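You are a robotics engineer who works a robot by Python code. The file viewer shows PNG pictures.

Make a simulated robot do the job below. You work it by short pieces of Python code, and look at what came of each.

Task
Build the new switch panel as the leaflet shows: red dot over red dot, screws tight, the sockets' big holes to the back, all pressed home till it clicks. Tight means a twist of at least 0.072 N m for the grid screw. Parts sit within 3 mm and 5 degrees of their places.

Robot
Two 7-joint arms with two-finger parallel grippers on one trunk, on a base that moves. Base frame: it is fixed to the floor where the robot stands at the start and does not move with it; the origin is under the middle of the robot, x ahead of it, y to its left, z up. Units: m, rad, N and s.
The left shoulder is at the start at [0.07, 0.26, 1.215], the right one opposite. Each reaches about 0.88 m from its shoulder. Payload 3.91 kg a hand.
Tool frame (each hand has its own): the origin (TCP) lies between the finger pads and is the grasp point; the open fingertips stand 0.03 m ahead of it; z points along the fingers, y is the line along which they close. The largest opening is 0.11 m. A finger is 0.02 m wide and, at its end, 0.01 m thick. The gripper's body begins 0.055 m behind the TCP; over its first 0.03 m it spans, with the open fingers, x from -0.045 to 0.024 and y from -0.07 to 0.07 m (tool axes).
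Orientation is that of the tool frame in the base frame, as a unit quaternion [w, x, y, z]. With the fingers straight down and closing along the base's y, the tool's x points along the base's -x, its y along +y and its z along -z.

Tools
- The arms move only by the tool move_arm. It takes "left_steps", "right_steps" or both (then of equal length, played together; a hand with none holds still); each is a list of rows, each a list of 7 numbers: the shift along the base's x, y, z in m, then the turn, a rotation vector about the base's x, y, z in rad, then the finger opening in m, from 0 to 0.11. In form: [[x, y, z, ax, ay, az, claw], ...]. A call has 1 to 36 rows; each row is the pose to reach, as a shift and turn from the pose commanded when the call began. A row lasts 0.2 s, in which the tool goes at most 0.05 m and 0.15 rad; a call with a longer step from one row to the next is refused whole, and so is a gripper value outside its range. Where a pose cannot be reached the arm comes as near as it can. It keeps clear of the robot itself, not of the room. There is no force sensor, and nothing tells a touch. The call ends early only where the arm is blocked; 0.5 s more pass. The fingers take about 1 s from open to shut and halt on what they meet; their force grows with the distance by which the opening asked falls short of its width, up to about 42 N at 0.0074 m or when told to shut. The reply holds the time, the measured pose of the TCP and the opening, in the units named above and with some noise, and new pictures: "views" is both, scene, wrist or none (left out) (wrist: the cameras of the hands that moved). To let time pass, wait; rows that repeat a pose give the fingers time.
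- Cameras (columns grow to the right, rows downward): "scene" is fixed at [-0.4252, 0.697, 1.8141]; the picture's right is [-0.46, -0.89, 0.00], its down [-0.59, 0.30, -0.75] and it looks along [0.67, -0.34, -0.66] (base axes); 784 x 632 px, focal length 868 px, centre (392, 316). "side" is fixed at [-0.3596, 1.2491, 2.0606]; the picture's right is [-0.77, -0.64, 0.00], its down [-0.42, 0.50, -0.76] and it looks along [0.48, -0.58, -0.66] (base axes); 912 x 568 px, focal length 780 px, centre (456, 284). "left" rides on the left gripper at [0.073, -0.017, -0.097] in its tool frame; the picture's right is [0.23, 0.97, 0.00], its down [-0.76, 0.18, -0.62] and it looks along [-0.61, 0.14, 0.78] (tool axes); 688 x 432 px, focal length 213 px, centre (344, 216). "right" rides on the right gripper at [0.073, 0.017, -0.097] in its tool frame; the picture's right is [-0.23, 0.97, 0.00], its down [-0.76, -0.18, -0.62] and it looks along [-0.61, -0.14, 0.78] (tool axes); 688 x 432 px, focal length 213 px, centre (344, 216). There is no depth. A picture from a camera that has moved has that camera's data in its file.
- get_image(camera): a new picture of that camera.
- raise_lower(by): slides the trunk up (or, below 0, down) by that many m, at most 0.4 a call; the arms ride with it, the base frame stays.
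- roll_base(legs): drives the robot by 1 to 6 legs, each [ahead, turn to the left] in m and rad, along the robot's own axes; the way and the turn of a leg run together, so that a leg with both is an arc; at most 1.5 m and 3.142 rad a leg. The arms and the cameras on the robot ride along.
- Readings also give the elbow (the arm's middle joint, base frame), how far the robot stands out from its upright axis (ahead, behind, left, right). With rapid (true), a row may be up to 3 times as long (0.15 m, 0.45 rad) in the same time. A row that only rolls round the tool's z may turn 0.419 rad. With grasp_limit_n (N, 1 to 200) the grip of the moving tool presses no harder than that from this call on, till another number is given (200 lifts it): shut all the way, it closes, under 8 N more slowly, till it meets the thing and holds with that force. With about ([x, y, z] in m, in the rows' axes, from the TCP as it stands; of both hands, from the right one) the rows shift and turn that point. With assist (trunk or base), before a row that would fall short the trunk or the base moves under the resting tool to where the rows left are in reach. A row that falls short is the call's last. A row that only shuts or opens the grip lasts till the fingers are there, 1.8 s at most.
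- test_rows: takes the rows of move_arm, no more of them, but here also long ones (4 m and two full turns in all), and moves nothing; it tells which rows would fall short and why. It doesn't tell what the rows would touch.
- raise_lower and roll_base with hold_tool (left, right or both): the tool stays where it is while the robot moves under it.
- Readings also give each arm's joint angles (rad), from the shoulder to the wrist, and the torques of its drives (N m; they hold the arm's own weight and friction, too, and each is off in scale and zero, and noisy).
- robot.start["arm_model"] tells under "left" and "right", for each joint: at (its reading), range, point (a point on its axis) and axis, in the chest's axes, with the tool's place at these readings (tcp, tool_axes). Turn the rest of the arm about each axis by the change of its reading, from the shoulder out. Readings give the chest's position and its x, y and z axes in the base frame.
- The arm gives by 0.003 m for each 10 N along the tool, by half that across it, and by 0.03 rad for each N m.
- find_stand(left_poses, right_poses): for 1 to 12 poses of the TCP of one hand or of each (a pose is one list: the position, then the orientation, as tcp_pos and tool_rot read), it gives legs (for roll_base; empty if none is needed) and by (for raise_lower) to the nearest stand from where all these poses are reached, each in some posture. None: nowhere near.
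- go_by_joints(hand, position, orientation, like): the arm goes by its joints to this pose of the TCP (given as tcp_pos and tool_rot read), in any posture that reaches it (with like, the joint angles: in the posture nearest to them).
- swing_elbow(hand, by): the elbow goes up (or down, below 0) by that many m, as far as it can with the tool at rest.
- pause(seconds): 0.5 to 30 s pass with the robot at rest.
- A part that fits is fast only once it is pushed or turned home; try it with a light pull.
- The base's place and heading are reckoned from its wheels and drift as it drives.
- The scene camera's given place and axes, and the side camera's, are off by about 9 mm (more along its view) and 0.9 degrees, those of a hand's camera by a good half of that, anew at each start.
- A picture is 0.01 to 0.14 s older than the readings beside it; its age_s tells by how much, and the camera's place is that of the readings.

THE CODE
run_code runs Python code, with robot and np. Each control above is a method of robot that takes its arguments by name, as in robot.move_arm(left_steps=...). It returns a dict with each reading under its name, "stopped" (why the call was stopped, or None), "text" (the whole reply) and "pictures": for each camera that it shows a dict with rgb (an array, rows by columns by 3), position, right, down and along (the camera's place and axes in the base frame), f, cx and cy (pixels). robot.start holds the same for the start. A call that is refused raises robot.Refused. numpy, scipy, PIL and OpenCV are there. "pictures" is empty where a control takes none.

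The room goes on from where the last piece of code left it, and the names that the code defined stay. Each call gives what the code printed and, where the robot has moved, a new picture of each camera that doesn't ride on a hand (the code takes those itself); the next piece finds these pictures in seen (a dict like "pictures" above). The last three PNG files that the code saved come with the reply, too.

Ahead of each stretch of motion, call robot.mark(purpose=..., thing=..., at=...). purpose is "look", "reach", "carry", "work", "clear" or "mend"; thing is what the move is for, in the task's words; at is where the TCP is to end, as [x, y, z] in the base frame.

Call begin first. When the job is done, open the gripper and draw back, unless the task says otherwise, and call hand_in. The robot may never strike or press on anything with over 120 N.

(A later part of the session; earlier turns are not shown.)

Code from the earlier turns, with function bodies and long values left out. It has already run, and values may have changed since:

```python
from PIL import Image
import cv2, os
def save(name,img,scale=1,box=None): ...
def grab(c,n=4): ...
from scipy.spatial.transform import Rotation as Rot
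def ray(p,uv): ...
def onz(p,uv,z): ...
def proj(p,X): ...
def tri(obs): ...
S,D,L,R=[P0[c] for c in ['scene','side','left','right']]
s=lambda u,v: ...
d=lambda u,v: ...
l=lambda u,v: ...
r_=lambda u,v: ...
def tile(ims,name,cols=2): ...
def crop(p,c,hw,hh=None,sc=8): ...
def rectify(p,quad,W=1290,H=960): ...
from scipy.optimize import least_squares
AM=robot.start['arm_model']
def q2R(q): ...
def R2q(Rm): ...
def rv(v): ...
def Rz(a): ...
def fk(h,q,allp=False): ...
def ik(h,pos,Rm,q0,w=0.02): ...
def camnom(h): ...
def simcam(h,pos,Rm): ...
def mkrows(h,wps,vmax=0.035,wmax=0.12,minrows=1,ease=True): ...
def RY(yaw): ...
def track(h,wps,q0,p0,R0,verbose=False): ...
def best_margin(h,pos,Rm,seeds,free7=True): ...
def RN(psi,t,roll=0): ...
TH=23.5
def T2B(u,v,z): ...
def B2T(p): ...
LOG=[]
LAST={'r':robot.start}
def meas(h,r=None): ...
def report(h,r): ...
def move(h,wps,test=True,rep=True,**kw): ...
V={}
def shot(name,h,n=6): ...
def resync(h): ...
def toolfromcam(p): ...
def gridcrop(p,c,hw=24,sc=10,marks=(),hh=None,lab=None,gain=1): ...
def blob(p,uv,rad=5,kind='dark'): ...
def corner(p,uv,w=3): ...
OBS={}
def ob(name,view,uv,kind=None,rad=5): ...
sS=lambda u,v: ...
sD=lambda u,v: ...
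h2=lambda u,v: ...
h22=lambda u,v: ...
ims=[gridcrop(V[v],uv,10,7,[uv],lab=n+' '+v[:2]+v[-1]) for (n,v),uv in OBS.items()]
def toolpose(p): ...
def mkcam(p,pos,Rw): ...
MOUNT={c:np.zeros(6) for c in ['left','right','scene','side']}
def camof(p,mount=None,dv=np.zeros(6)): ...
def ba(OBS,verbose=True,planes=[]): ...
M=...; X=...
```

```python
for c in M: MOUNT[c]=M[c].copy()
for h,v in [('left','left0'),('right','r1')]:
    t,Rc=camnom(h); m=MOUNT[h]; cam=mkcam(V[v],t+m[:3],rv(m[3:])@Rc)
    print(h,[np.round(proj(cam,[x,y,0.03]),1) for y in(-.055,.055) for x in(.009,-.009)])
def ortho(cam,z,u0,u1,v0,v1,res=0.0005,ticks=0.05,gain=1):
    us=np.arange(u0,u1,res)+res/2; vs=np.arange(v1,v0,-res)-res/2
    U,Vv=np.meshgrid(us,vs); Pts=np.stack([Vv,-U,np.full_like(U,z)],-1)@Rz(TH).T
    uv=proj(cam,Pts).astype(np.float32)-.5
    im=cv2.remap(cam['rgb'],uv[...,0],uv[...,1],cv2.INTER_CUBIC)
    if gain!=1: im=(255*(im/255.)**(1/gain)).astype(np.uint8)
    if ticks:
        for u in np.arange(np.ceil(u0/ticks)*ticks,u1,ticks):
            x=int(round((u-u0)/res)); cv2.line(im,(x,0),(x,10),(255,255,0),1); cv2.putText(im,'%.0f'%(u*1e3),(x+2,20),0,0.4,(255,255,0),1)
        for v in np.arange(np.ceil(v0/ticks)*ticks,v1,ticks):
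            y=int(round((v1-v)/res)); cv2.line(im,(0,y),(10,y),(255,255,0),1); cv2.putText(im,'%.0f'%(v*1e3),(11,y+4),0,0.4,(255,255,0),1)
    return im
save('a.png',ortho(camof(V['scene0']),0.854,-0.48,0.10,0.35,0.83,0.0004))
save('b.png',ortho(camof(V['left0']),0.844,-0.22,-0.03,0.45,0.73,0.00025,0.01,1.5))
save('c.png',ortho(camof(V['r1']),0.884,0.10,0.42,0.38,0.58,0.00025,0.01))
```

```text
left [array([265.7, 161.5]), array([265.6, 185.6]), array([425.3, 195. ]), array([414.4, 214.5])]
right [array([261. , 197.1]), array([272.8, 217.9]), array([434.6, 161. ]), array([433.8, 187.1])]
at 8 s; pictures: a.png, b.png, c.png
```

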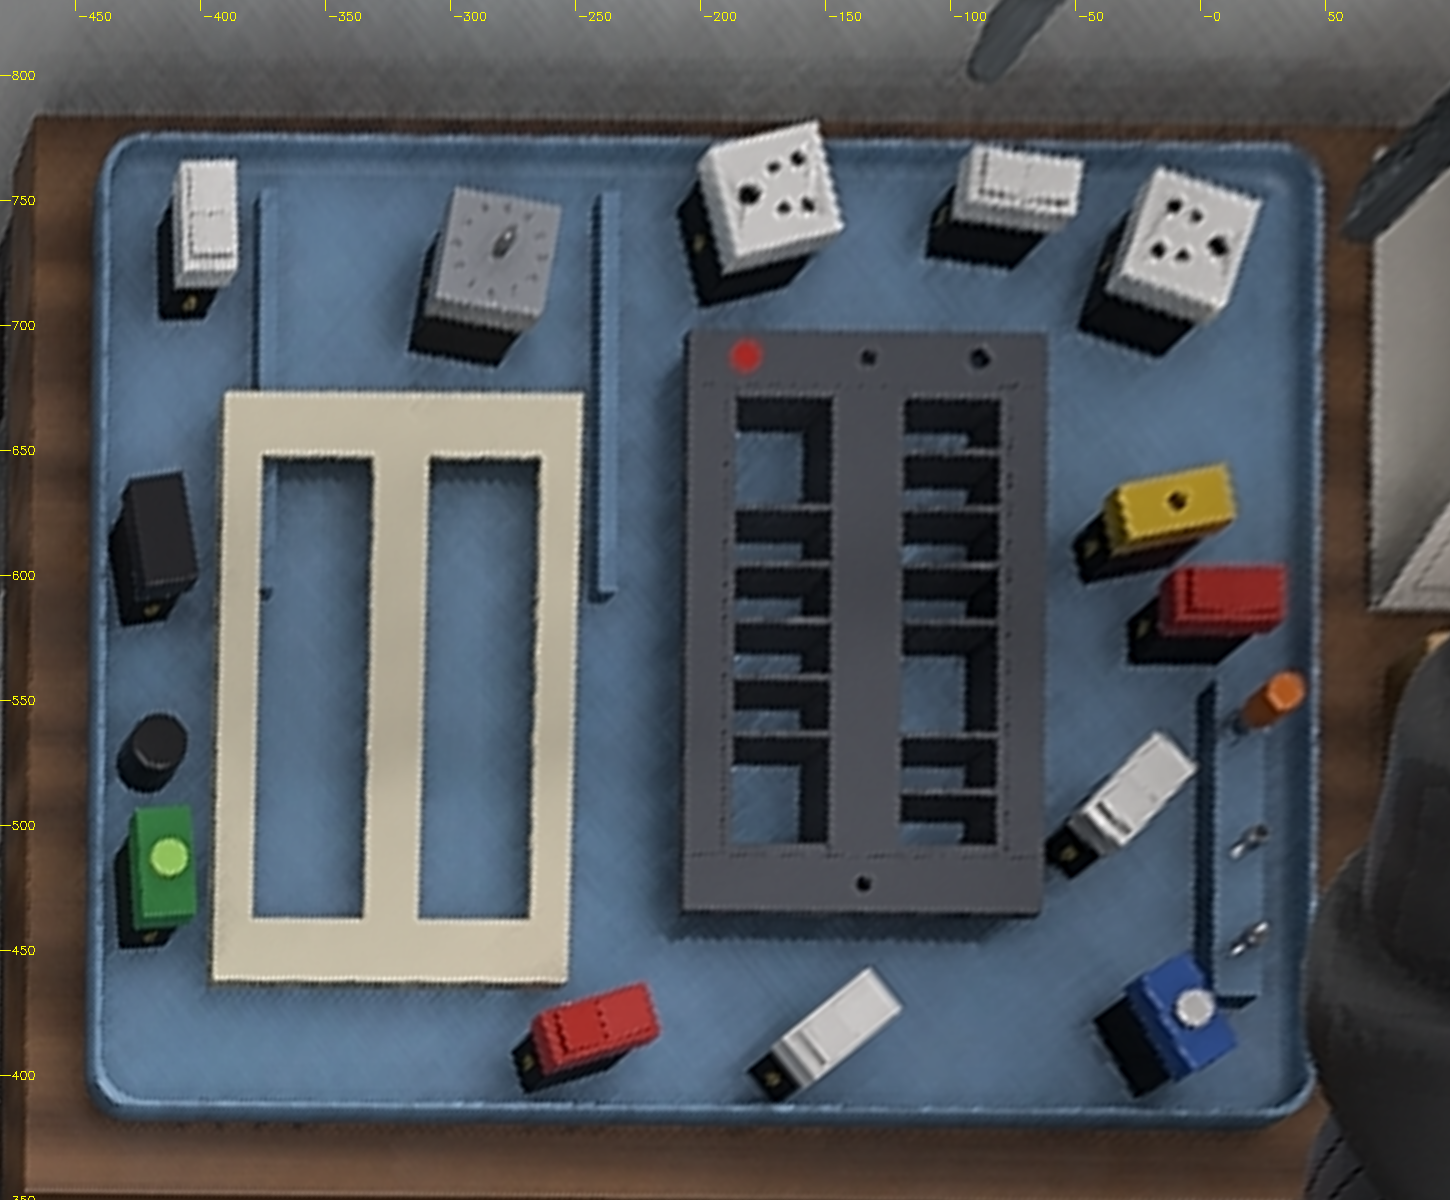

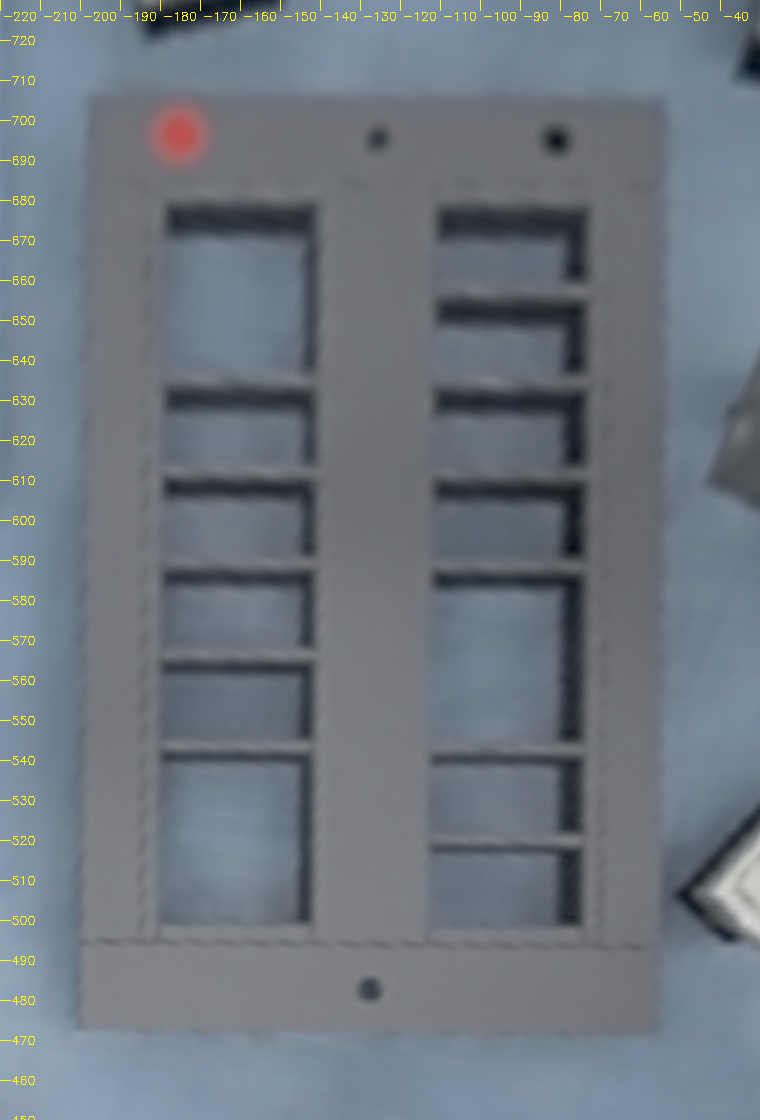

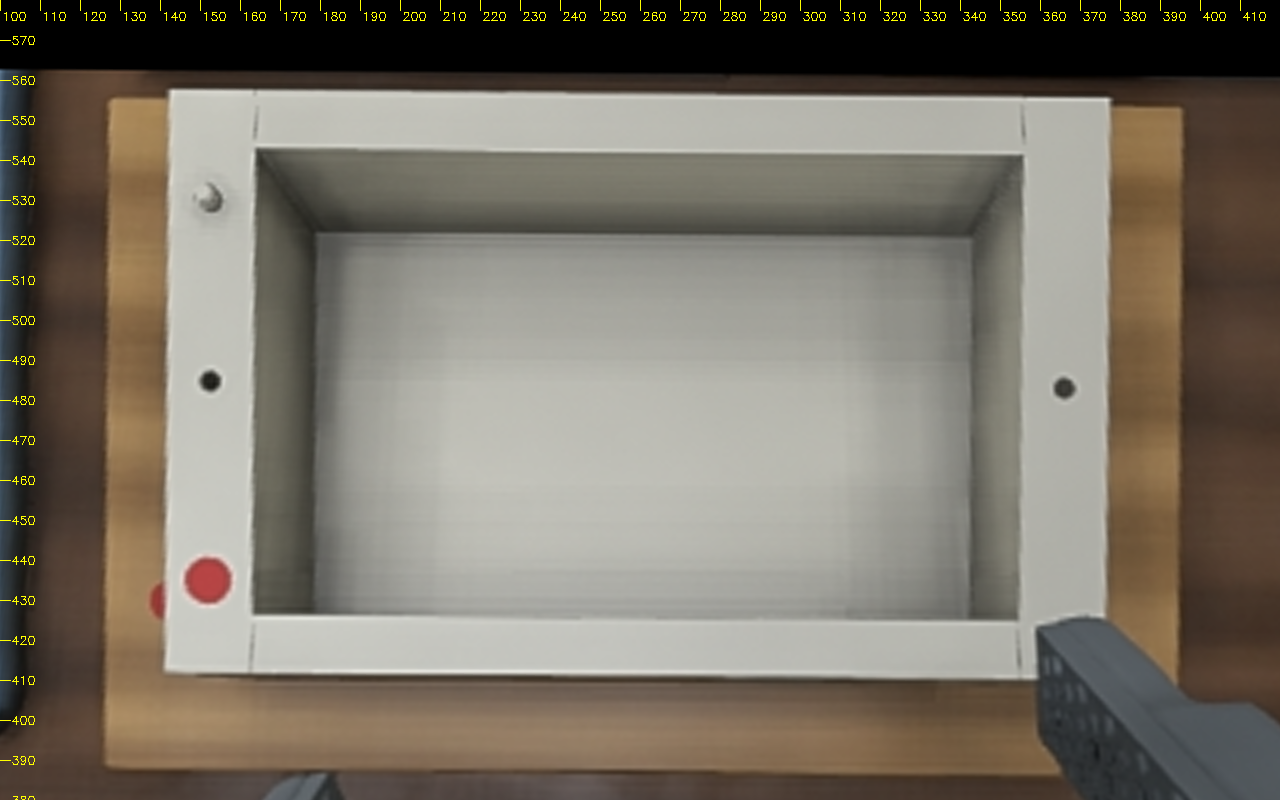

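```python
cS,cD,cL,cR=[camof(V[k]) for k in['scene0','side0','left0','right0']]
tile([gridcrop(S,(488,40),40,8,gain=1),gridcrop(D,(425,50),40,8),gridcrop(L,(540,100),40,8,gain=2.5),gridcrop(L,(640,90),40,8,gain=2.5)],'a.png')
print('table back edge',[B2T(onz(cL,uv,0.822)) for uv in[(462,206),(300,225)]],[B2T(onz(cS,uv,0.822)) for uv in[sS(12,588),sS(700,95)]])
save('b.png',L,3,(400,0,688,250))
save('c.png',gridcrop(D,(200,440),150,4,hh=125,gain=1.5))
```

```text
table back edge [array([-0.4504,  0.8116,  0.822 ]), array([-0.0555,  0.8001,  0.822 ])] [array([-0.4544,  0.811 ,  0.822 ]), array([0.0128, 0.8148, 0.822 ])]
at 8 s; pictures: a.png, b.png, c.png
```

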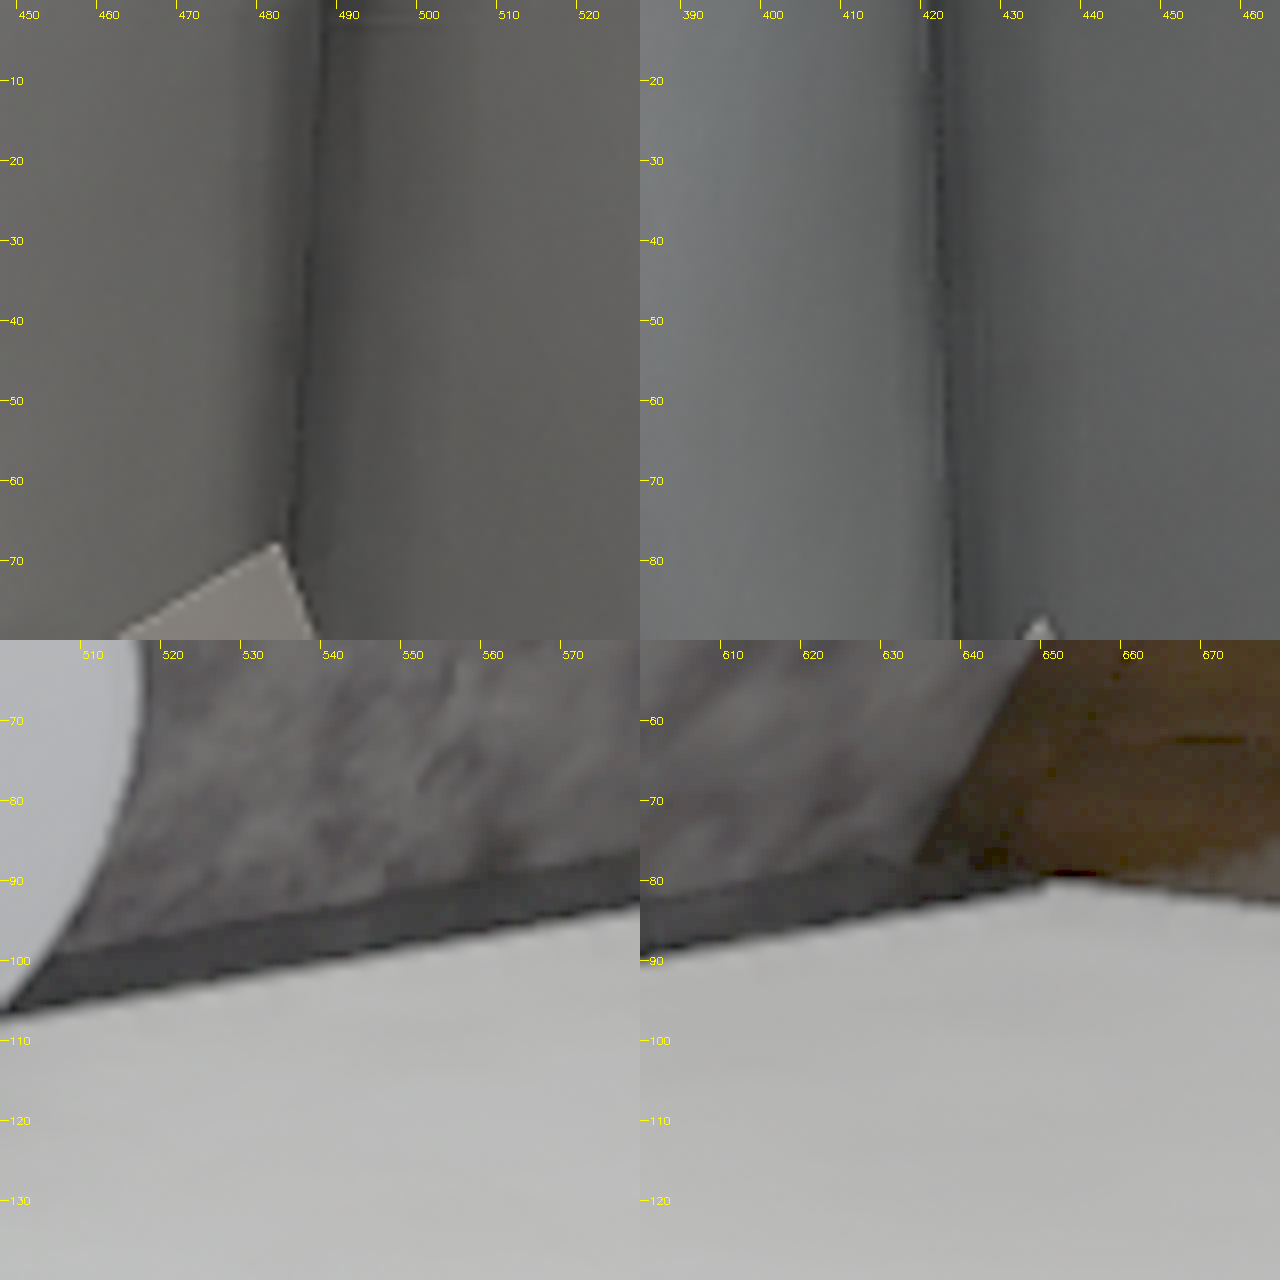

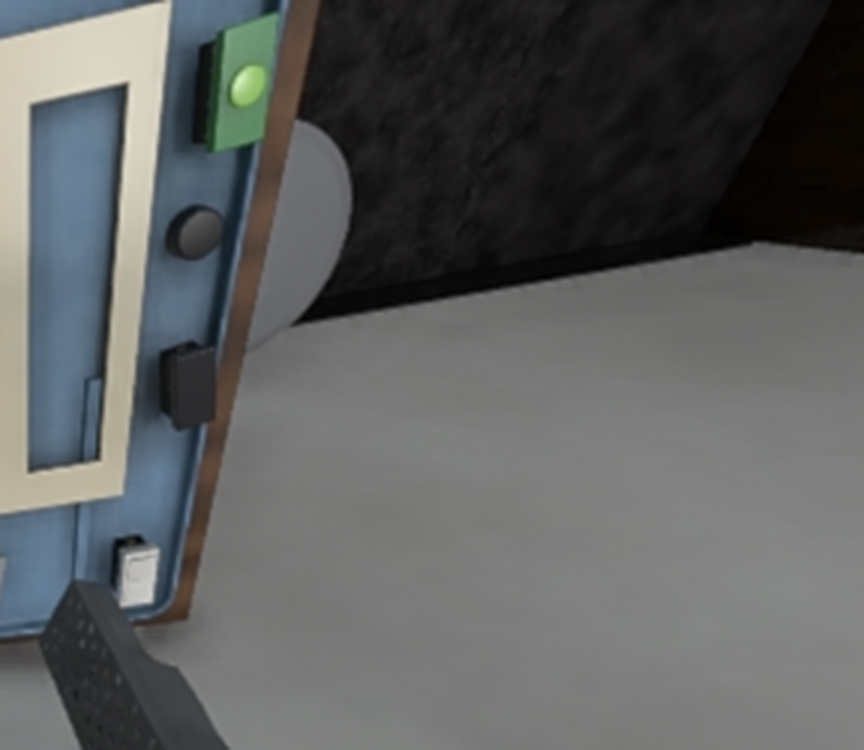

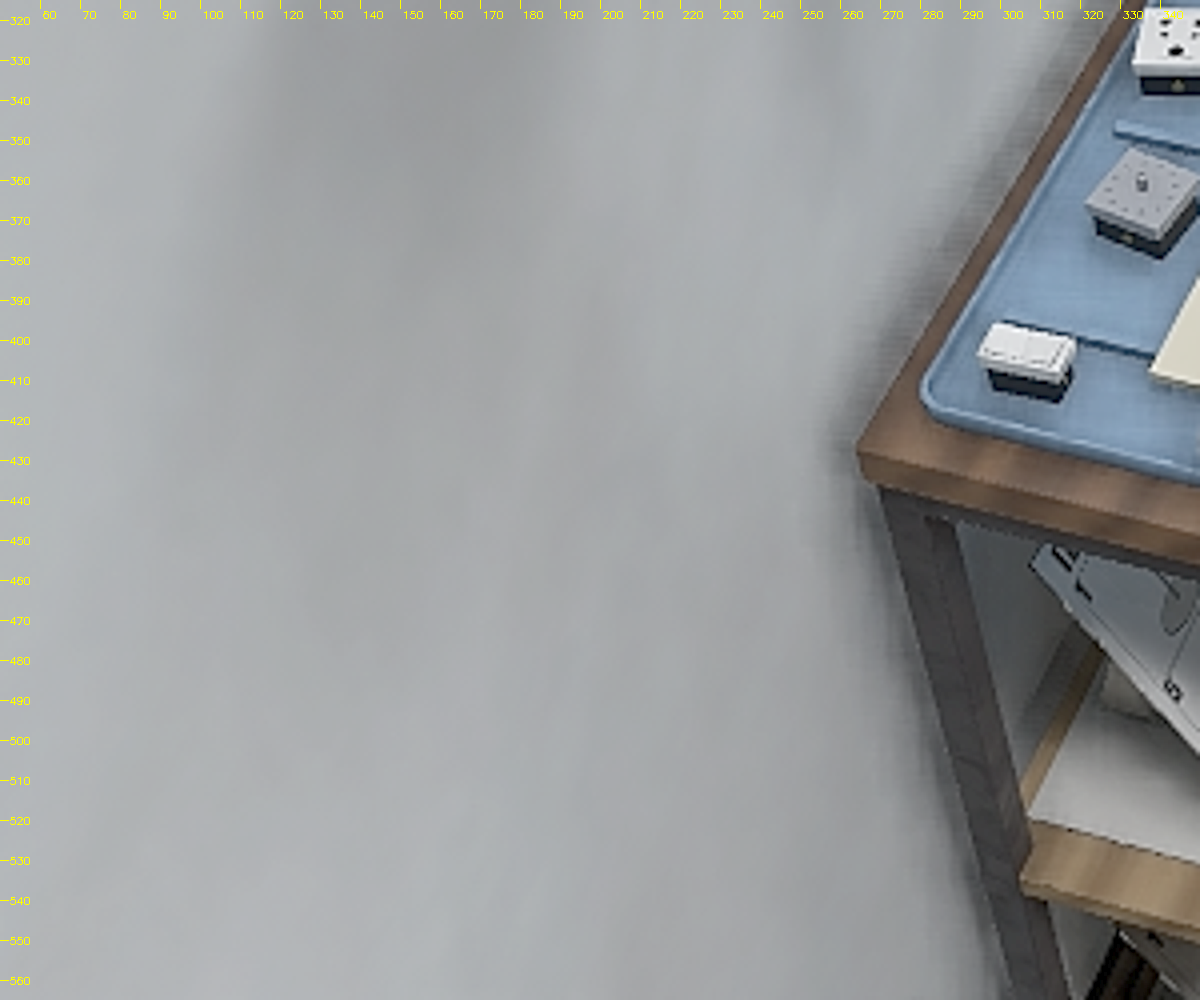

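```python
def line2(cam,uv):
    o,d=ray(cam,uv); return o[:2],d[:2]/np.linalg.norm(d[:2])
for a,b in [((488,5),(421.5,15)),((484.8,62),(424,80))]:
    o1,d1=line2(cS,a);o2,d2=line2(cD,b)
    t=np.linalg.solve(np.array([d1,-d2]).T,o2-o1); print('corner',B2T(np.r_[o1+d1*t[0],0]))
print('skirting foot',[B2T(onz(cL,uv,0.0)) for uv in[(510,98.5),(578,86.5),(626,77)]])
for hh in(0.06,0.08,0.1): print('skirting top',hh,[B2T(onz(cL,uv,hh)) for uv in[(505,106.3),(578,93.3),(648,81)]])
```

```text
corner [0.6235 0.8201 0.    ]
corner [0.627  0.8212 0.    ]
skirting foot [array([-1.0273,  0.8285,  0.    ]), array([-1.3436,  0.8325,  0.    ]), array([-1.5529,  0.8304,  0.    ])]
skirting top 0.06 [array([-0.9742,  0.8436,  0.06  ]), array([-1.3031,  0.8461,  0.06  ]), array([-1.5989,  0.8491,  0.06  ])]
skirting top 0.08 [array([-0.9615,  0.8372,  0.08  ]), array([-1.2848,  0.8397,  0.08  ]), array([-1.5756,  0.8427,  0.08  ])]
skirting top 0.1 [array([-0.9488,  0.8309,  0.1   ]), array([-1.2665,  0.8333,  0.1   ]), array([-1.5522,  0.8362,  0.1   ])]
at 8 s; pictures: none, as the robot has not moved
```

```python
def RP(phi): return RY(phi+TH-270)
print(RP(0)[:,0],T2B(1,0,0))
rgL=np.array(AM['left']['range'])
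def fkfast(h,q):
    m=AMN[h]; Rc=np.eye(3); tc=np.zeros(3); A=[];Pp=[]
    for i in range(7):
        a=m['axis'][i];p=m['point'][i]
        A.append(Rc@a);Pp.append(Rc@p+tc)
        th=q[i]-m['at'][i];K=m['K'][i];Ri=np.eye(3)+np.sin(th)*K+(1-np.cos(th))*m['K2'][i]
        tc=Rc@(p-Ri@p)+tc; Rc=Rc@Ri
    T=Rc@m['tcp']+tc; A=np.array(A);Pp=np.array(Pp)
    J=np.vstack([np.cross(A,T-Pp).T,A.T])
    return T,Rc@m['ta'],J,Pp
AMN={}
for h in AM:
    ax=[np.array(a)/np.linalg.norm(a) for a in AM[h]['axis']]
    K=[np.array([[0,-a[2],a[1]],[a[2],0,-a[0]],[-a[1],a[0],0]]) for a in ax]
    AMN[h]=dict(axis=ax,point=np.array(AM[h]['point']),at=np.array(AM[h]['at']),K=K,K2=[k@k for k in K],tcp=np.array(AM[h]['tcp']),ta=Rot.from_matrix(np.array(AM[h]['tool_axes']).T).as_matrix())
def toChest(st,pos,Rm):
    x,y,hd,dz=st; Rb=Rz(-hd); return Rb@(np.array(pos)-[x,y,1.215+dz]),Rb@Rm
def fromChest(st,p):
    x,y,hd,dz=st; return np.array(p)@Rz(hd).T+[x,y,1.215+dz]
def ikm(h,pc,Rc,q0,it=120,k=0.15,use7=True):
    q=np.array(q0,float); mid=rgL.mean(1);half=(rgL[:,1]-rgL[:,0])/2
    for i in range(it):
        T,Rt,J,Pp=fkfast(h,q); e=np.r_[pc-T,Rot.from_matrix(Rc@Rt.T).as_rotvec()]
        Ji=J.T@np.linalg.inv(J@J.T+1e-5*np.eye(6))
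        m=half-np.abs(q-mid); g=-np.sign(q-mid)*np.exp(-np.clip(m,-.2,9)/0.2)
        if not use7: g[6]=0
        dq=Ji@e+(np.eye(7)-Ji@J)@g*k*(i<it-5)
        q+=dq/max(1,np.abs(dq).max()/0.3)
    m=half-np.abs(q-mid)
    return q,(m if use7 else m[:6]).min(),np.linalg.norm(e),Pp
ZG=0.877
tasks={'grid':(-0.16,0.59,0.86,180),'grid2':(-0.16,0.59,0.86,0),'Wa':(-0.397,0.745,ZG,0),'reg':(-0.28,0.73,ZG,261),'sA':(-0.175,0.75,ZG,283),'Wb':(-0.069,0.76,ZG,263),'sB':(-0.003,0.735,ZG,252),'yel':(-0.009,0.629,ZG,99),'Wc':(-0.025,0.515,ZG,134),'blue':(-0.004,0.425,ZG,32),'bluehi':(0.0,0.425,0.97,32),'Wd':(-0.142,0.419,ZG,130),'Wdhi':(-0.142,0.419,0.95,130),'Rb':(-0.24,0.421,ZG,104),'grn':(-0.413,0.486,ZG,0),'blk':(-0.415,0.617,ZG,8),'pL':(0.18,0.52,0.92,0),'pR':(0.34,0.52,0.92,0),'scR':(0.366,0.483,0.92,0),'scRhi':(0.366,0.483,0.97,0),'pFR':(0.33,0.45,0.92,0)}
qs=np.array([1.8,0.8,-2.15,1.7,-1.1,0.1,0])
for st in [(0,0,-20,0.08),(-0.047,0.009,-20,0.06),(-0.047,0.009,-25,0.06),(-0.047,0.009,-25,0.0),(-0.07,0.015,-30,0.04)]:
    out=[]
    for k,(u,v,z,phi) in tasks.items():
        pc,Rc=toChest(st,T2B(u,v,z),RP(phi)); q,m,e,Pp=ikm('left',pc,Rc,qs,use7=False)
        out.append(f"{k}:{m:.2f}/{(q[6]+np.pi)%(2*np.pi)-np.pi:.1f}/j2={q[1]:.1f}{'!' if e>1e-3 else ''}")
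    print(st,' '.join(out))
```

```text
[ 0.3987 -0.9171  0.    ] [ 0.3987 -0.9171  0.    ]
(0, 0, -20, 0.08) grid:0.47/1.2/j2=1.4 grid2:0.48/-1.9/j2=1.4 Wa:0.52/-2.8/j2=1.5 reg:0.46/2.1/j2=1.4 sA:0.43/2.6/j2=1.2 Wb:0.42/2.4/j2=1.0 sB:0.42/2.4/j2=0.9 yel:0.41/0.0/j2=1.0 Wc:0.37/1.0/j2=1.0 blue:0.16/-0.4/j2=0.8 bluehi:-0.05/-0.1/j2=0.7 Wd:0.04/0.9/j2=1.3 Wdhi:-0.18/1.2/j2=1.3 Rb:0.11/-0.2/j2=1.7 grn:0.45/-2.6/j2=2.0 blk:0.65/-2.4/j2=1.8 pL:0.41/-1.1/j2=0.5 pR:0.39/-1.3/j2=0.1 scR:0.37/-1.2/j2=-0.0 scRhi:0.38/-1.2/j2=-0.0 pFR:0.40/-1.1/j2=0.1
(-0.047, 0.009, -20, 0.06) grid:0.40/1.2/j2=1.3 grid2:0.41/-1.9/j2=1.3 Wa:0.43/-2.8/j2=1.3 reg:0.39/2.0/j2=1.3 sA:0.39/2.6/j2=1.1 Wb:0.39/2.3/j2=0.9 sB:0.39/2.3/j2=0.8 yel:0.39/-0.0/j2=0.9 Wc:0.37/0.9/j2=1.0 blue:0.26/-0.5/j2=0.8 bluehi:0.09/-0.3/j2=0.8 Wd:0.09/0.9/j2=1.3 Wdhi:-0.09/1.1/j2=1.3 Rb:0.12/0.0/j2=1.6 grn:0.57/-2.5/j2=1.9 blk:0.55/-2.5/j2=1.7 pL:0.40/-1.2/j2=0.4 pR:0.35/-1.5/j2=-0.0 scR:0.26/-1.4/j2=-0.1 scRhi:0.29/-1.4/j2=-0.1 pFR:0.38/-1.2/j2=0.0
(-0.047, 0.009, -25, 0.06) grid:0.43/1.2/j2=1.5 grid2:0.43/-1.9/j2=1.5 Wa:0.48/-2.8/j2=1.4 reg:0.40/2.0/j2=1.5 sA:0.39/2.6/j2=1.3 Wb:0.39/2.4/j2=1.0 sB:0.39/2.3/j2=0.9 yel:0.38/-0.0/j2=1.1 Wc:0.36/0.9/j2=1.1 blue:0.19/-0.4/j2=0.9 bluehi:0.01/-0.2/j2=0.9 Wd:0.05/0.9/j2=1.4 Wdhi:-0.15/1.1/j2=1.5 Rb:0.12/-0.1/j2=1.8 grn:0.52/-2.5/j2=2.0 blk:0.67/-2.4/j2=1.8 pL:0.39/-1.2/j2=0.6 pR:0.37/-1.4/j2=0.1 scR:0.37/-1.3/j2=0.0 scRhi:0.36/-1.3/j2=0.1 pFR:0.40/-1.1/j2=0.2
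(-0.047, 0.009, -25, 0.0) grid:0.22/1.3/j2=1.5 grid2:0.22/-1.9/j2=1.5 Wa:0.21/-3.0/j2=1.5 reg:0.19/2.0/j2=1.5 sA:0.25/2.6/j2=1.3 Wb:0.29/2.4/j2=1.1 sB:0.31/2.4/j2=1.0 yel:0.30/0.1/j2=1.1 Wc:0.27/1.0/j2=1.1 blue:0.06/-0.3/j2=0.9 bluehi:-0.06/-0.2/j2=0.9 Wd:-0.11/1.1/j2=1.5 Wdhi:-0.28/1.3/j2=1.5 Rb:-0.01/0.0/j2=1.9 grn:0.41/-2.5/j2=2.2 blk:0.59/-2.4/j2=1.9 pL:0.36/-1.1/j2=0.6 pR:0.35/-1.3/j2=0.2 scR:0.36/-1.2/j2=0.1 scRhi:0.35/-1.2/j2=0.1 pFR:0.39/-1.1/j2=0.2
(-0.07, 0.015, -30, 0.04) grid:0.40/1.2/j2=1.6 grid2:0.39/-2.0/j2=1.6 Wa:0.45/-2.9/j2=1.5 reg:0.36/2.0/j2=1.5 sA:0.34/2.5/j2=1.3 Wb:0.36/2.3/j2=1.1 sB:0.36/2.3/j2=1.0 yel:0.34/-0.0/j2=1.2 Wc:0.31/0.9/j2=1.3 blue:0.16/-0.4/j2=1.1 bluehi:-0.01/-0.3/j2=1.0 Wd:0.02/0.9/j2=1.5 Wdhi:-0.16/1.1/j2=1.6 Rb:0.10/-0.1/j2=1.9 grn:0.44/-2.5/j2=2.1 blk:0.65/-2.4/j2=1.9 pL:0.36/-1.2/j2=0.7 pR:0.36/-1.4/j2=0.3 scR:0.36/-1.3/j2=0.2 scRhi:0.34/-1.3/j2=0.2 pFR:0.39/-1.1/j2=0.3
at 8 s; pictures: none, as the robot has not moved
```

```python
for st in [(-0.047,0.009,-20,0.12),(-0.047,0.009,-22,0.15),(-0.08,0.016,-22,0.11),(-0.07,0.015,-25,0.13),(-0.1,0.02,-25,0.1)]:
    out=[]
    for k,(u,v,z,phi) in tasks.items():
        pc,Rc=toChest(st,T2B(u,v,z),RP(phi)); q,m,e,Pp=ikm('left',pc,Rc,qs,use7=False)
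        out.append(f"{k}:{m:.2f}/e{q[3]:.1f}{'!' if e>1e-3 else ''}")
    print(st,' '.join(out))
st=(-0.047,0.009,-22,0.13)
qnow=np.array(LAST['r']['right_joint angles'])
for (u,v,z,psi,tilt) in [(0.33,0.20,1.05,23.5,25),(0.30,0.20,1.06,10,30),(0.33,0.22,1.08,10,35),(0.30,0.22,1.10,0,40),(0.36,0.22,1.06,23.5,35)]:
    Rm=RN(psi,tilt,-13.17); pos=T2B(u,v,z)-Rm@camnom('right')[0]
    pc,Rc=toChest(st,pos,Rm); q,m,e,Pp=ikm('right',pc,Rc,qnow,k=0.05)
    pre=fromChest((0,0,0,0),pc); pre2=fromChest((0,0,0,0.13),pc)
    print((u,v,z,psi,tilt),'tcp',B2T(pos),np.round(q,2),round(m,2),'elbow',B2T(fromChest(st,Pp[3])),'wrist',B2T(fromChest(st,Pp[4])),'pre',B2T(pre2),B2T(fromChest((0,0,0,0.13),Pp[3])))
```

```text
(-0.047, 0.009, -20, 0.12) grid:0.55/e1.7 grid2:0.55/e1.7 Wa:0.53/e0.6 reg:0.53/e1.0 sA:0.50/e0.9 Wb:0.47/e0.7 sB:0.45/e0.8 yel:0.47/e1.4 Wc:0.45/e1.9 blue:0.41/e2.1 bluehi:0.19/e2.3 Wd:0.25/e2.3 Wdhi:0.05/e2.5 Rb:0.28/e2.2 grn:0.58/e1.8 blk:0.74/e1.4 pL:0.42/e1.5 pR:0.28/e0.5 scR:0.19/e0.5 scRhi:0.26/e0.7 pFR:0.39/e1.0
(-0.047, 0.009, -22, 0.15) grid:0.64/e1.6 grid2:0.64/e1.6 Wa:0.47/e0.5 reg:0.62/e0.9 sA:0.57/e0.8 Wb:0.52/e0.6 sB:0.49/e0.7 yel:0.51/e1.4 Wc:0.50/e1.8 blue:0.45/e2.0 bluehi:0.23/e2.3 Wd:0.33/e2.2 Wdhi:0.12/e2.4 Rb:0.35/e2.2 grn:0.65/e1.8 blk:0.75/e1.3 pL:0.44/e1.5 pR:0.31/e0.5 scR:0.23/e0.5 scRhi:0.31/e0.7 pFR:0.40/e1.0
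(-0.08, 0.016, -22, 0.11) grid:0.52/e1.6 grid2:0.53/e1.6 Wa:0.36/e0.4 reg:0.51/e0.8 sA:0.48/e0.7 Wb:0.34/e0.5 sB:0.43/e0.6 yel:0.46/e1.3 Wc:0.44/e1.8 blue:0.42/e2.1 bluehi:0.26/e2.3 Wd:0.29/e2.2 Wdhi:0.10/e2.4 Rb:0.30/e2.2 grn:0.58/e1.8 blk:0.74/e1.3 pL:0.42/e1.4 pR:-0.04/e0.4 scR:-0.10/e0.4 scRhi:0.09/e0.5 pFR:0.38/e0.8
(-0.07, 0.015, -25, 0.13) grid:0.61/e1.6 grid2:0.61/e1.6 Wa:0.45/e0.5 reg:0.59/e0.9 sA:0.54/e0.8 Wb:0.51/e0.6 sB:0.48/e0.7 yel:0.49/e1.4 Wc:0.48/e1.9 blue:0.44/e2.1 bluehi:0.22/e2.3 Wd:0.30/e2.2 Wdhi:0.10/e2.4 Rb:0.33/e2.2 grn:0.46/e1.8 blk:0.72/e1.3 pL:0.43/e1.5 pR:0.28/e0.5 scR:0.22/e0.5 scRhi:0.35/e0.7 pFR:0.40/e1.0
(-0.1, 0.02, -25, 0.1) grid:0.51/e1.6 grid2:0.52/e1.6 Wa:0.30/e0.4 reg:0.50/e0.8 sA:0.48/e0.7 Wb:0.24/e0.4 sB:0.35/e0.5 yel:0.45/e1.3 Wc:0.43/e1.8 blue:0.41/e2.1 bluehi:0.27/e2.2 Wd:0.29/e2.2 Wdhi:0.11/e2.4 Rb:0.30/e2.2 grn:0.53/e1.8 blk:0.72/e1.3 pL:0.41/e1.4 pR:-0.08/e0.4 scR:-0.12/e0.4 scRhi:0.05/e0.5 pFR:0.37/e0.8
(0.33, 0.2, 1.05, 23.5, 25) tcp [0.33   0.2562 0.941 ] [ 0.89  0.58 -1.95  1.97  0.55 -0.63 -2.5 ] 0.5 elbow [ 0.5129 -0.1325  1.1268] wrist [0.3649 0.0148 1.0211] pre [0.2202 0.4079 0.941 ] [0.5354 0.1161 1.1268]
(0.3, 0.2, 1.06, 10, 30) tcp [0.3109 0.2452 0.9465] [ 0.84  0.44 -2.04  2.05  0.99 -0.99 -2.76] 0.24 elbow [ 0.4831 -0.0957  1.099 ] wrist [0.2938 0.0149 1.0171] pre [0.2066 0.3906 0.9465] [0.494 0.139 1.099]
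(0.33, 0.22, 1.08, 10, 35) tcp [0.3385 0.2554 0.9629] [ 1.01  0.51 -1.98  2.08  0.49 -1.08 -2.29] 0.43 elbow [ 0.5207 -0.0921  1.1511] wrist [0.3495 0.043  1.0662] pre [0.2284 0.4104 0.9629] [0.5275 0.1564 1.1511]
(0.3, 0.22, 1.1, 0, 40) tcp [0.3104 0.2439 0.9802] [ 1.57 -0.27 -2.45  2.15 -1.45 -1.22  0.59] 0.02 elbow [0.3764 0.1617 1.3195] wrist [0.2084 0.142  1.1578] pre [0.2067 0.3892 0.9802] [0.2987 0.3377 1.3195]
(0.36, 0.22, 1.06, 23.5, 35) tcp [0.36   0.2564 0.9429] [ 1.03  0.62 -1.91  1.98  0.16 -0.71 -2.18] 0.53 elbow [ 0.5382 -0.1242  1.1699] wrist [0.4071 0.0419 1.0699] pre [0.2479 0.4194 0.9429] [0.5557 0.1332 1.1699]
at 8 s; pictures: none, as the robot has not moved
```

```python
st=(-0.035,0.007,-22,0.14); st0=(0,0,0,0.14)
def nullscan(h,pc,Rc,q0,n=30,step=0.12):
    q,m,e,Pp=ikm(h,pc,Rc,q0,k=0.0,it=40); res=[]
    for sg in(-1,1):
        qq=q.copy(); prev=None; lst=[]
        for i in range(n):
            T,Rt,J,Pp=fkfast(h,qq); nv=np.linalg.svd(J)[2][-1]
            if prev is None: nv=nv*np.sign(nv[0])*sg
            elif nv@prev<0: nv=-nv
            prev=nv; qq,m,e,Pp=ikm(h,pc,Rc,qq+nv*step,k=0,it=6)
            if m<-0.3: break
            lst.append((qq.copy(),m,Pp))
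        res=res+lst if sg>0 else lst[::-1]
    return res
RO=RN(23.5,23,-13.17); pO=T2B(0.30,0.21,1.05)-RO@camnom('right')[0]
pc,Rc=toChest(st,pO,RO)
for q,m,Pp in nullscan('right',pc,Rc,qnow)[::3]:
    print(np.round(q,2),round(m,2),'elbow',B2T(fromChest(st,Pp[3])),'pre',B2T(fromChest(st0,Pp[3])))
qL=np.array(LAST['r']['left_joint angles'])
for phi in (180,0):
  pc,Rc=toChest(st,T2B(-0.16,0.57,1.06),RP(phi)); qn,m,e,Pp=ikm('left',pc,Rc,np.r_[qs[:6],1.2 if phi else -1.9]); print(qn,m)
  for t in np.linspace(0,1,7):
    T,Rt,J,Pp=fkfast('left',qL+(qn-qL)*t); print(round(t,2),B2T(fromChest(st,T)),B2T(fromChest(st,Pp[3])),Rt[:,2])
```

```text
[-0.16 -0.01 -0.26  1.96 -0.6  -0.62 -3.27] -0.27 elbow [ 0.1838 -0.1795  0.9765] pre [ 0.2456 -0.0628  0.9765]
[-0.09  0.16 -0.47  1.96 -0.39 -0.59 -3.17] -0.17 elbow [ 0.2403 -0.2031  0.9781] pre [ 0.3068 -0.0635  0.9781]
[ 0.01  0.3  -0.69  1.97 -0.2  -0.58 -3.07] -0.07 elbow [ 0.2981 -0.2135  0.9882] pre [ 0.3643 -0.0514  0.9882]
[ 0.14  0.42 -0.93  1.97 -0.01 -0.57 -2.98] 0.03 elbow [ 0.3523 -0.2113  1.0051] pre [ 0.4137 -0.0291  1.0051]
[ 0.29  0.5  -1.18  1.97  0.17 -0.57 -2.89] 0.11 elbow [ 0.3998 -0.1985  1.0266] pre [0.4529 0.0005 1.0266]
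[ 0.46  0.54 -1.43  1.97  0.34 -0.59 -2.8 ] 0.2 elbow [ 0.4394 -0.1772  1.0511] pre [0.4817 0.0351 1.0511]
[ 0.63  0.54 -1.69  1.96  0.5  -0.61 -2.72] 0.28 elbow [ 0.4708 -0.1487  1.0778] pre [0.5002 0.0733 1.0778]
[ 0.79  0.51 -1.94  1.95  0.67 -0.64 -2.64] 0.36 elbow [ 0.4937 -0.1137  1.1059] pre [0.5083 0.1143 1.1059]
[ 1.    0.41 -2.27  1.94  0.9  -0.69 -2.53] 0.29 elbow [ 0.5089 -0.0575  1.1447] pre [0.5013 0.1721 1.1447]
[ 1.12  0.3  -2.51  1.92  1.08 -0.75 -2.44] 0.05 elbow [ 0.5061 -0.0099  1.1727] pre [0.4809 0.2152 1.1727]
[ 1.21  0.16 -2.74  1.91  1.27 -0.82 -2.36] -0.17 elbow [0.4896 0.039  1.1968] pre [0.4472 0.2544 1.1968]
[ 1.8899  1.5244 -2.0213  2.1391 -1.4519 -0.0582  1.4022] 0.014226434571132263
0.0 [-0.016   0.5605  1.2778] [-0.2376  0.4673  1.6162] [ 0.001  -0.0001 -1.    ]
0.17 [-0.1331  0.6011  1.2821] [-0.3418  0.4307  1.5949] [ 0.1109  0.0347 -0.9932]
0.33 [-0.2147  0.6004  1.2364] [-0.418   0.4089  1.5347] [ 0.1495 -0.0039 -0.9887]
0.5 [-0.2391  0.5825  1.1653] [-0.4552  0.4101  1.4582] [ 0.1429 -0.0864 -0.986 ]
0.67 [-0.218   0.5644  1.1017] [-0.4537  0.4337  1.391 ] [ 0.1005 -0.1513 -0.9834]
0.83 [-0.1823  0.5572  1.0649] [-0.424   0.4707  1.3538] [ 0.0405 -0.1341 -0.9901]
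1.0 [-0.16  0.57  1.06] [-0.3831  0.5069  1.3567] [-0. -0. -1.]
[ 1.8909  1.524  -2.0225  2.1394 -1.4516 -0.0582 -1.7389] 0.014447692908150955
0.0 [-0.016   0.5605  1.2778] [-0.2376  0.4673  1.6162] [ 0.001  -0.0001 -1.    ]
0.17 [-0.1332  0.6011  1.2821] [-0.3419  0.4307  1.5949] [ 0.1109  0.0346 -0.9932]
0.33 [-0.2147  0.6003  1.2364] [-0.418   0.4089  1.5347] [ 0.1496 -0.0041 -0.9887]
0.5 [-0.239   0.5824  1.1652] [-0.4552  0.4101  1.4581] [ 0.1429 -0.0867 -0.9859]
0.67 [-0.218   0.5642  1.1016] [-0.4537  0.4338  1.3909] [ 0.1005 -0.1516 -0.9833]
0.83 [-0.1823  0.5571  1.0649] [-0.4239  0.4708  1.3538] [ 0.0405 -0.1343 -0.9901]
1.0 [-0.16  0.57  1.06] [-0.383   0.5069  1.3567] [ 0. -0. -1.]
at 8 s; pictures: none, as the robot has not moved
```

```python
RO=RN(23.5,28,-13.17); pO=T2B(0.30,0.21,1.085)-RO@camnom('right')[0]
pc,Rc=toChest(st,pO,RO)
sc=nullscan('right',pc,Rc,qnow)
qO,m,Pp=min(sc,key=lambda a:abs(B2T(fromChest(st,a[2][3]))[0]-0.465)+(a[0][0]>1.0))
print(qO,m,B2T(fromChest(st,Pp[3])))
for t in np.linspace(0,1,9):
    T,Rt,J,Pp=fkfast('right',qnow+(qO-qnow)*t); print(round(t,2),'tcp',B2T(fromChest(st0,T)),'elbow',B2T(fromChest(st0,Pp[3])),'wrist',B2T(fromChest(st0,Pp[4])))
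for t in np.linspace(0,1,5):
    s_=(st[0]*t,st[1]*t,st[2]*t,0.14); print('turn',B2T(fromChest(s_,T)),B2T(fromChest(s_,Pp[3])))
```

```text
[ 0.5765  0.5752 -1.4924  2.0991  0.2724 -0.7889 -2.687 ] 0.3149468024676816 [ 0.4695 -0.1652  1.076 ]
0.0 tcp [0.33   0.4937 1.1348] elbow [0.5591 0.2015 1.3755] wrist [0.371  0.325  1.3113]
0.12 tcp [0.2935 0.4829 1.1012] elbow [0.5596 0.2006 1.3312] wrist [0.3665 0.3192 1.2725]
0.25 tcp [0.2608 0.4705 1.0744] elbow [0.5578 0.1944 1.2874] wrist [0.3609 0.3096 1.2349]
0.38 tcp [0.2331 0.4575 1.053 ] elbow [0.5538 0.183  1.2449] wrist [0.3544 0.2965 1.1987]
0.5 tcp [0.2112 0.4445 1.0356] elbow [0.5476 0.1665 1.2045] wrist [0.3469 0.2799 1.1643]
0.62 tcp [0.1959 0.4317 1.0204] elbow [0.5395 0.1453 1.1667] wrist [0.3385 0.26   1.132 ]
0.75 tcp [0.1871 0.4187 1.0058] elbow [0.5296 0.1198 1.1324] wrist [0.3294 0.2371 1.102 ]
0.88 tcp [0.1848 0.4047 0.9905] elbow [0.5181 0.0903 1.1019] wrist [0.3195 0.2113 1.0748]
1.0 tcp [0.1885 0.3887 0.9732] elbow [0.5051 0.0575 1.076 ] wrist [0.3091 0.1829 1.0504]
turn [0.1885 0.3887 0.9732] [0.5051 0.0575 1.076 ]
turn [0.2198 0.3615 0.9732] [0.5032 0.0015 1.076 ]
turn [0.249  0.3309 0.9732] [ 0.4966 -0.0546  1.076 ]
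turn [0.2758 0.2971 0.9732] [ 0.4854 -0.1103  1.076 ]
turn [0.3    0.2604 0.9732] [ 0.4695 -0.1652  1.076 ]
at 8 s; pictures: none, as the robot has not moved
```

```python
def upd(r):
    LAST['r']=r; LOG.append(('x',None,{k:v for k,v in r.items() if k!='pictures'}))
    if r['stopped']: print('STOPPED',r['text'])
    return r
st=(-0.035,0.0,-22,0.14); st0=(-0.035,0,0,0.14)
pc,Rc=toChest(st,pO,RO)
qO,m,Pp=min(nullscan('right',pc,Rc,qnow),key=lambda a:abs(B2T(fromChest(st,a[2][3]))[0]-0.455)+(a[0][0]>1.0))
print(qO,m)
robot.mark(purpose='clear',thing='leaflet',at=list(pO))
r=upd(robot.roll_base(legs=[[-0.035,0]]))
r=upd(robot.raise_lower(by=0.14))
print(r['robot x, y, heading'],r['chest position'],B2T(r['right_elbow']))
Cp=np.array(r['chest position']);Ca=np.array(r['chest axes']).T
r=upd(robot.go_by_joints(hand='right',position=list(Cp+Ca@pc),orientation=R2q(Ca@Rc),like=list(qO)))
print(r['text']); print(B2T(r['right_elbow']),B2T(r['right_tcp_pos']))
```

```text
[ 0.5118  0.5503 -1.4114  2.0979  0.2335 -0.7989 -2.7292] 0.2727835388194868
[-0.0366, -0.0025, 0.001] [-0.0348, -0.0004, 1.3534] [0.5443 0.1687 1.372 ]
time: 14.3
left_tcp_pos: [0.3814, 0.4185, 1.2749]
left_tool_rot: [-0.001, -0.001, 1.0, 0.0]
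left_grip_width: 0.11
left_joint angles: [-0.342, 2.405, 0.339, 2.089, -1.018, 0.588, 2.553]
left_joint torques: [11.13, 10.54, 4.01, -3.15, -0.03, -0.05, -0.3]
left_elbow: [0.1598, 0.5091, 1.6109]
right_tcp_pos: [0.3933, -0.0121, 0.9703]
right_tool_rot: [-0.145, 0.746, 0.421, 0.495]
right_grip_width: 0.1098
right_joint angles: [0.496, 0.552, -1.389, 2.1, 0.218, -0.792, -2.737]
right_joint torques: [12.24, 2.76, 5.11, 5.91, 1.12, 0.81, -0.11]
right_elbow: [0.2028, -0.4319, 1.0575]
trunk travel left (down, up): [-0.862, 0.078]
robot x, y, heading: [-0.0366, -0.0025, 0.001]
stands out: [0.5, 0.284, 0.589, 0.501]
chest position: [-0.0348, 0.0, 1.3517]
chest axes: [[1.0, 0.0008, -0.0002], [-0.0008, 1.0, -0.0001], [0.0002, 0.0001, 1.0]]
[0.4769 0.0138 1.0575] [0.1679 0.3559 0.9703]
at 14 s; pictures: scene, side
```

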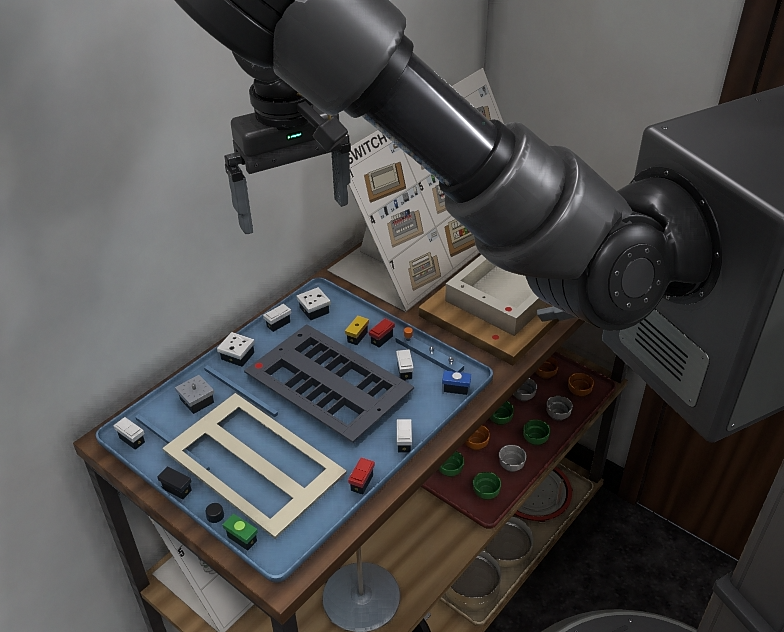

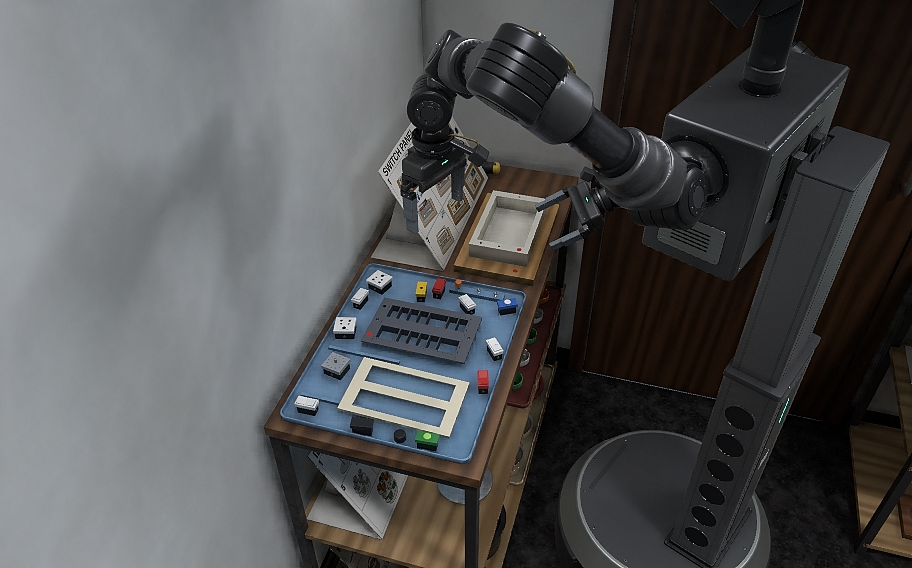

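```python
resync('left');resync('right')
shot('l1','left');shot('r3','right');shot('scene1','scene');shot('side1','side')
robot.mark(purpose='reach',thing='grid',at=list(T2B(-0.16,0.57,1.0)))
r=upd(robot.roll_base(legs=[[0,float(np.radians(-22))]]))
print(r['text'])
resync('left');resync('right')
shot('l2','left');shot('r4','right',12)
save('a.png',V['l2'],2);save('b.png',V['r4'],2)
```

```text
time: 16.1
left_tcp_pos: [0.5059, 0.2359, 1.2744]
left_tool_rot: [0.0, 0.188, 0.982, -0.001]
left_grip_width: 0.11
left_joint angles: [-0.339, 2.405, 0.339, 2.089, -1.018, 0.588, 2.553]
left_joint torques: [11.47, 10.01, 4.22, -3.12, 0.09, -0.08, -0.33]
left_elbow: [0.3334, 0.3991, 1.6127]
right_tcp_pos: [0.3592, -0.1693, 0.971]
right_tool_rot: [-0.048, 0.812, 0.272, 0.515]
right_grip_width: 0.1098
right_joint angles: [0.496, 0.552, -1.389, 2.098, 0.22, -0.791, -2.737]
right_joint torques: [12.36, 2.16, 5.38, 6.47, 1.14, 0.56, -0.12]
right_elbow: [0.0237, -0.4878, 1.0602]
trunk travel left (down, up): [-0.862, 0.078]
robot x, y, heading: [-0.034, 0.0009, -0.377]
stands out: [0.499, 0.284, 0.591, 0.5]
chest position: [-0.0357, 0.0018, 1.3531]
chest axes: [[0.9288, -0.3706, 0.0003], [0.3706, 0.9288, -0.0011], [0.0001, 0.0012, 1.0]]
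at 16 s; pictures: scene, side, a.png, b.png
```

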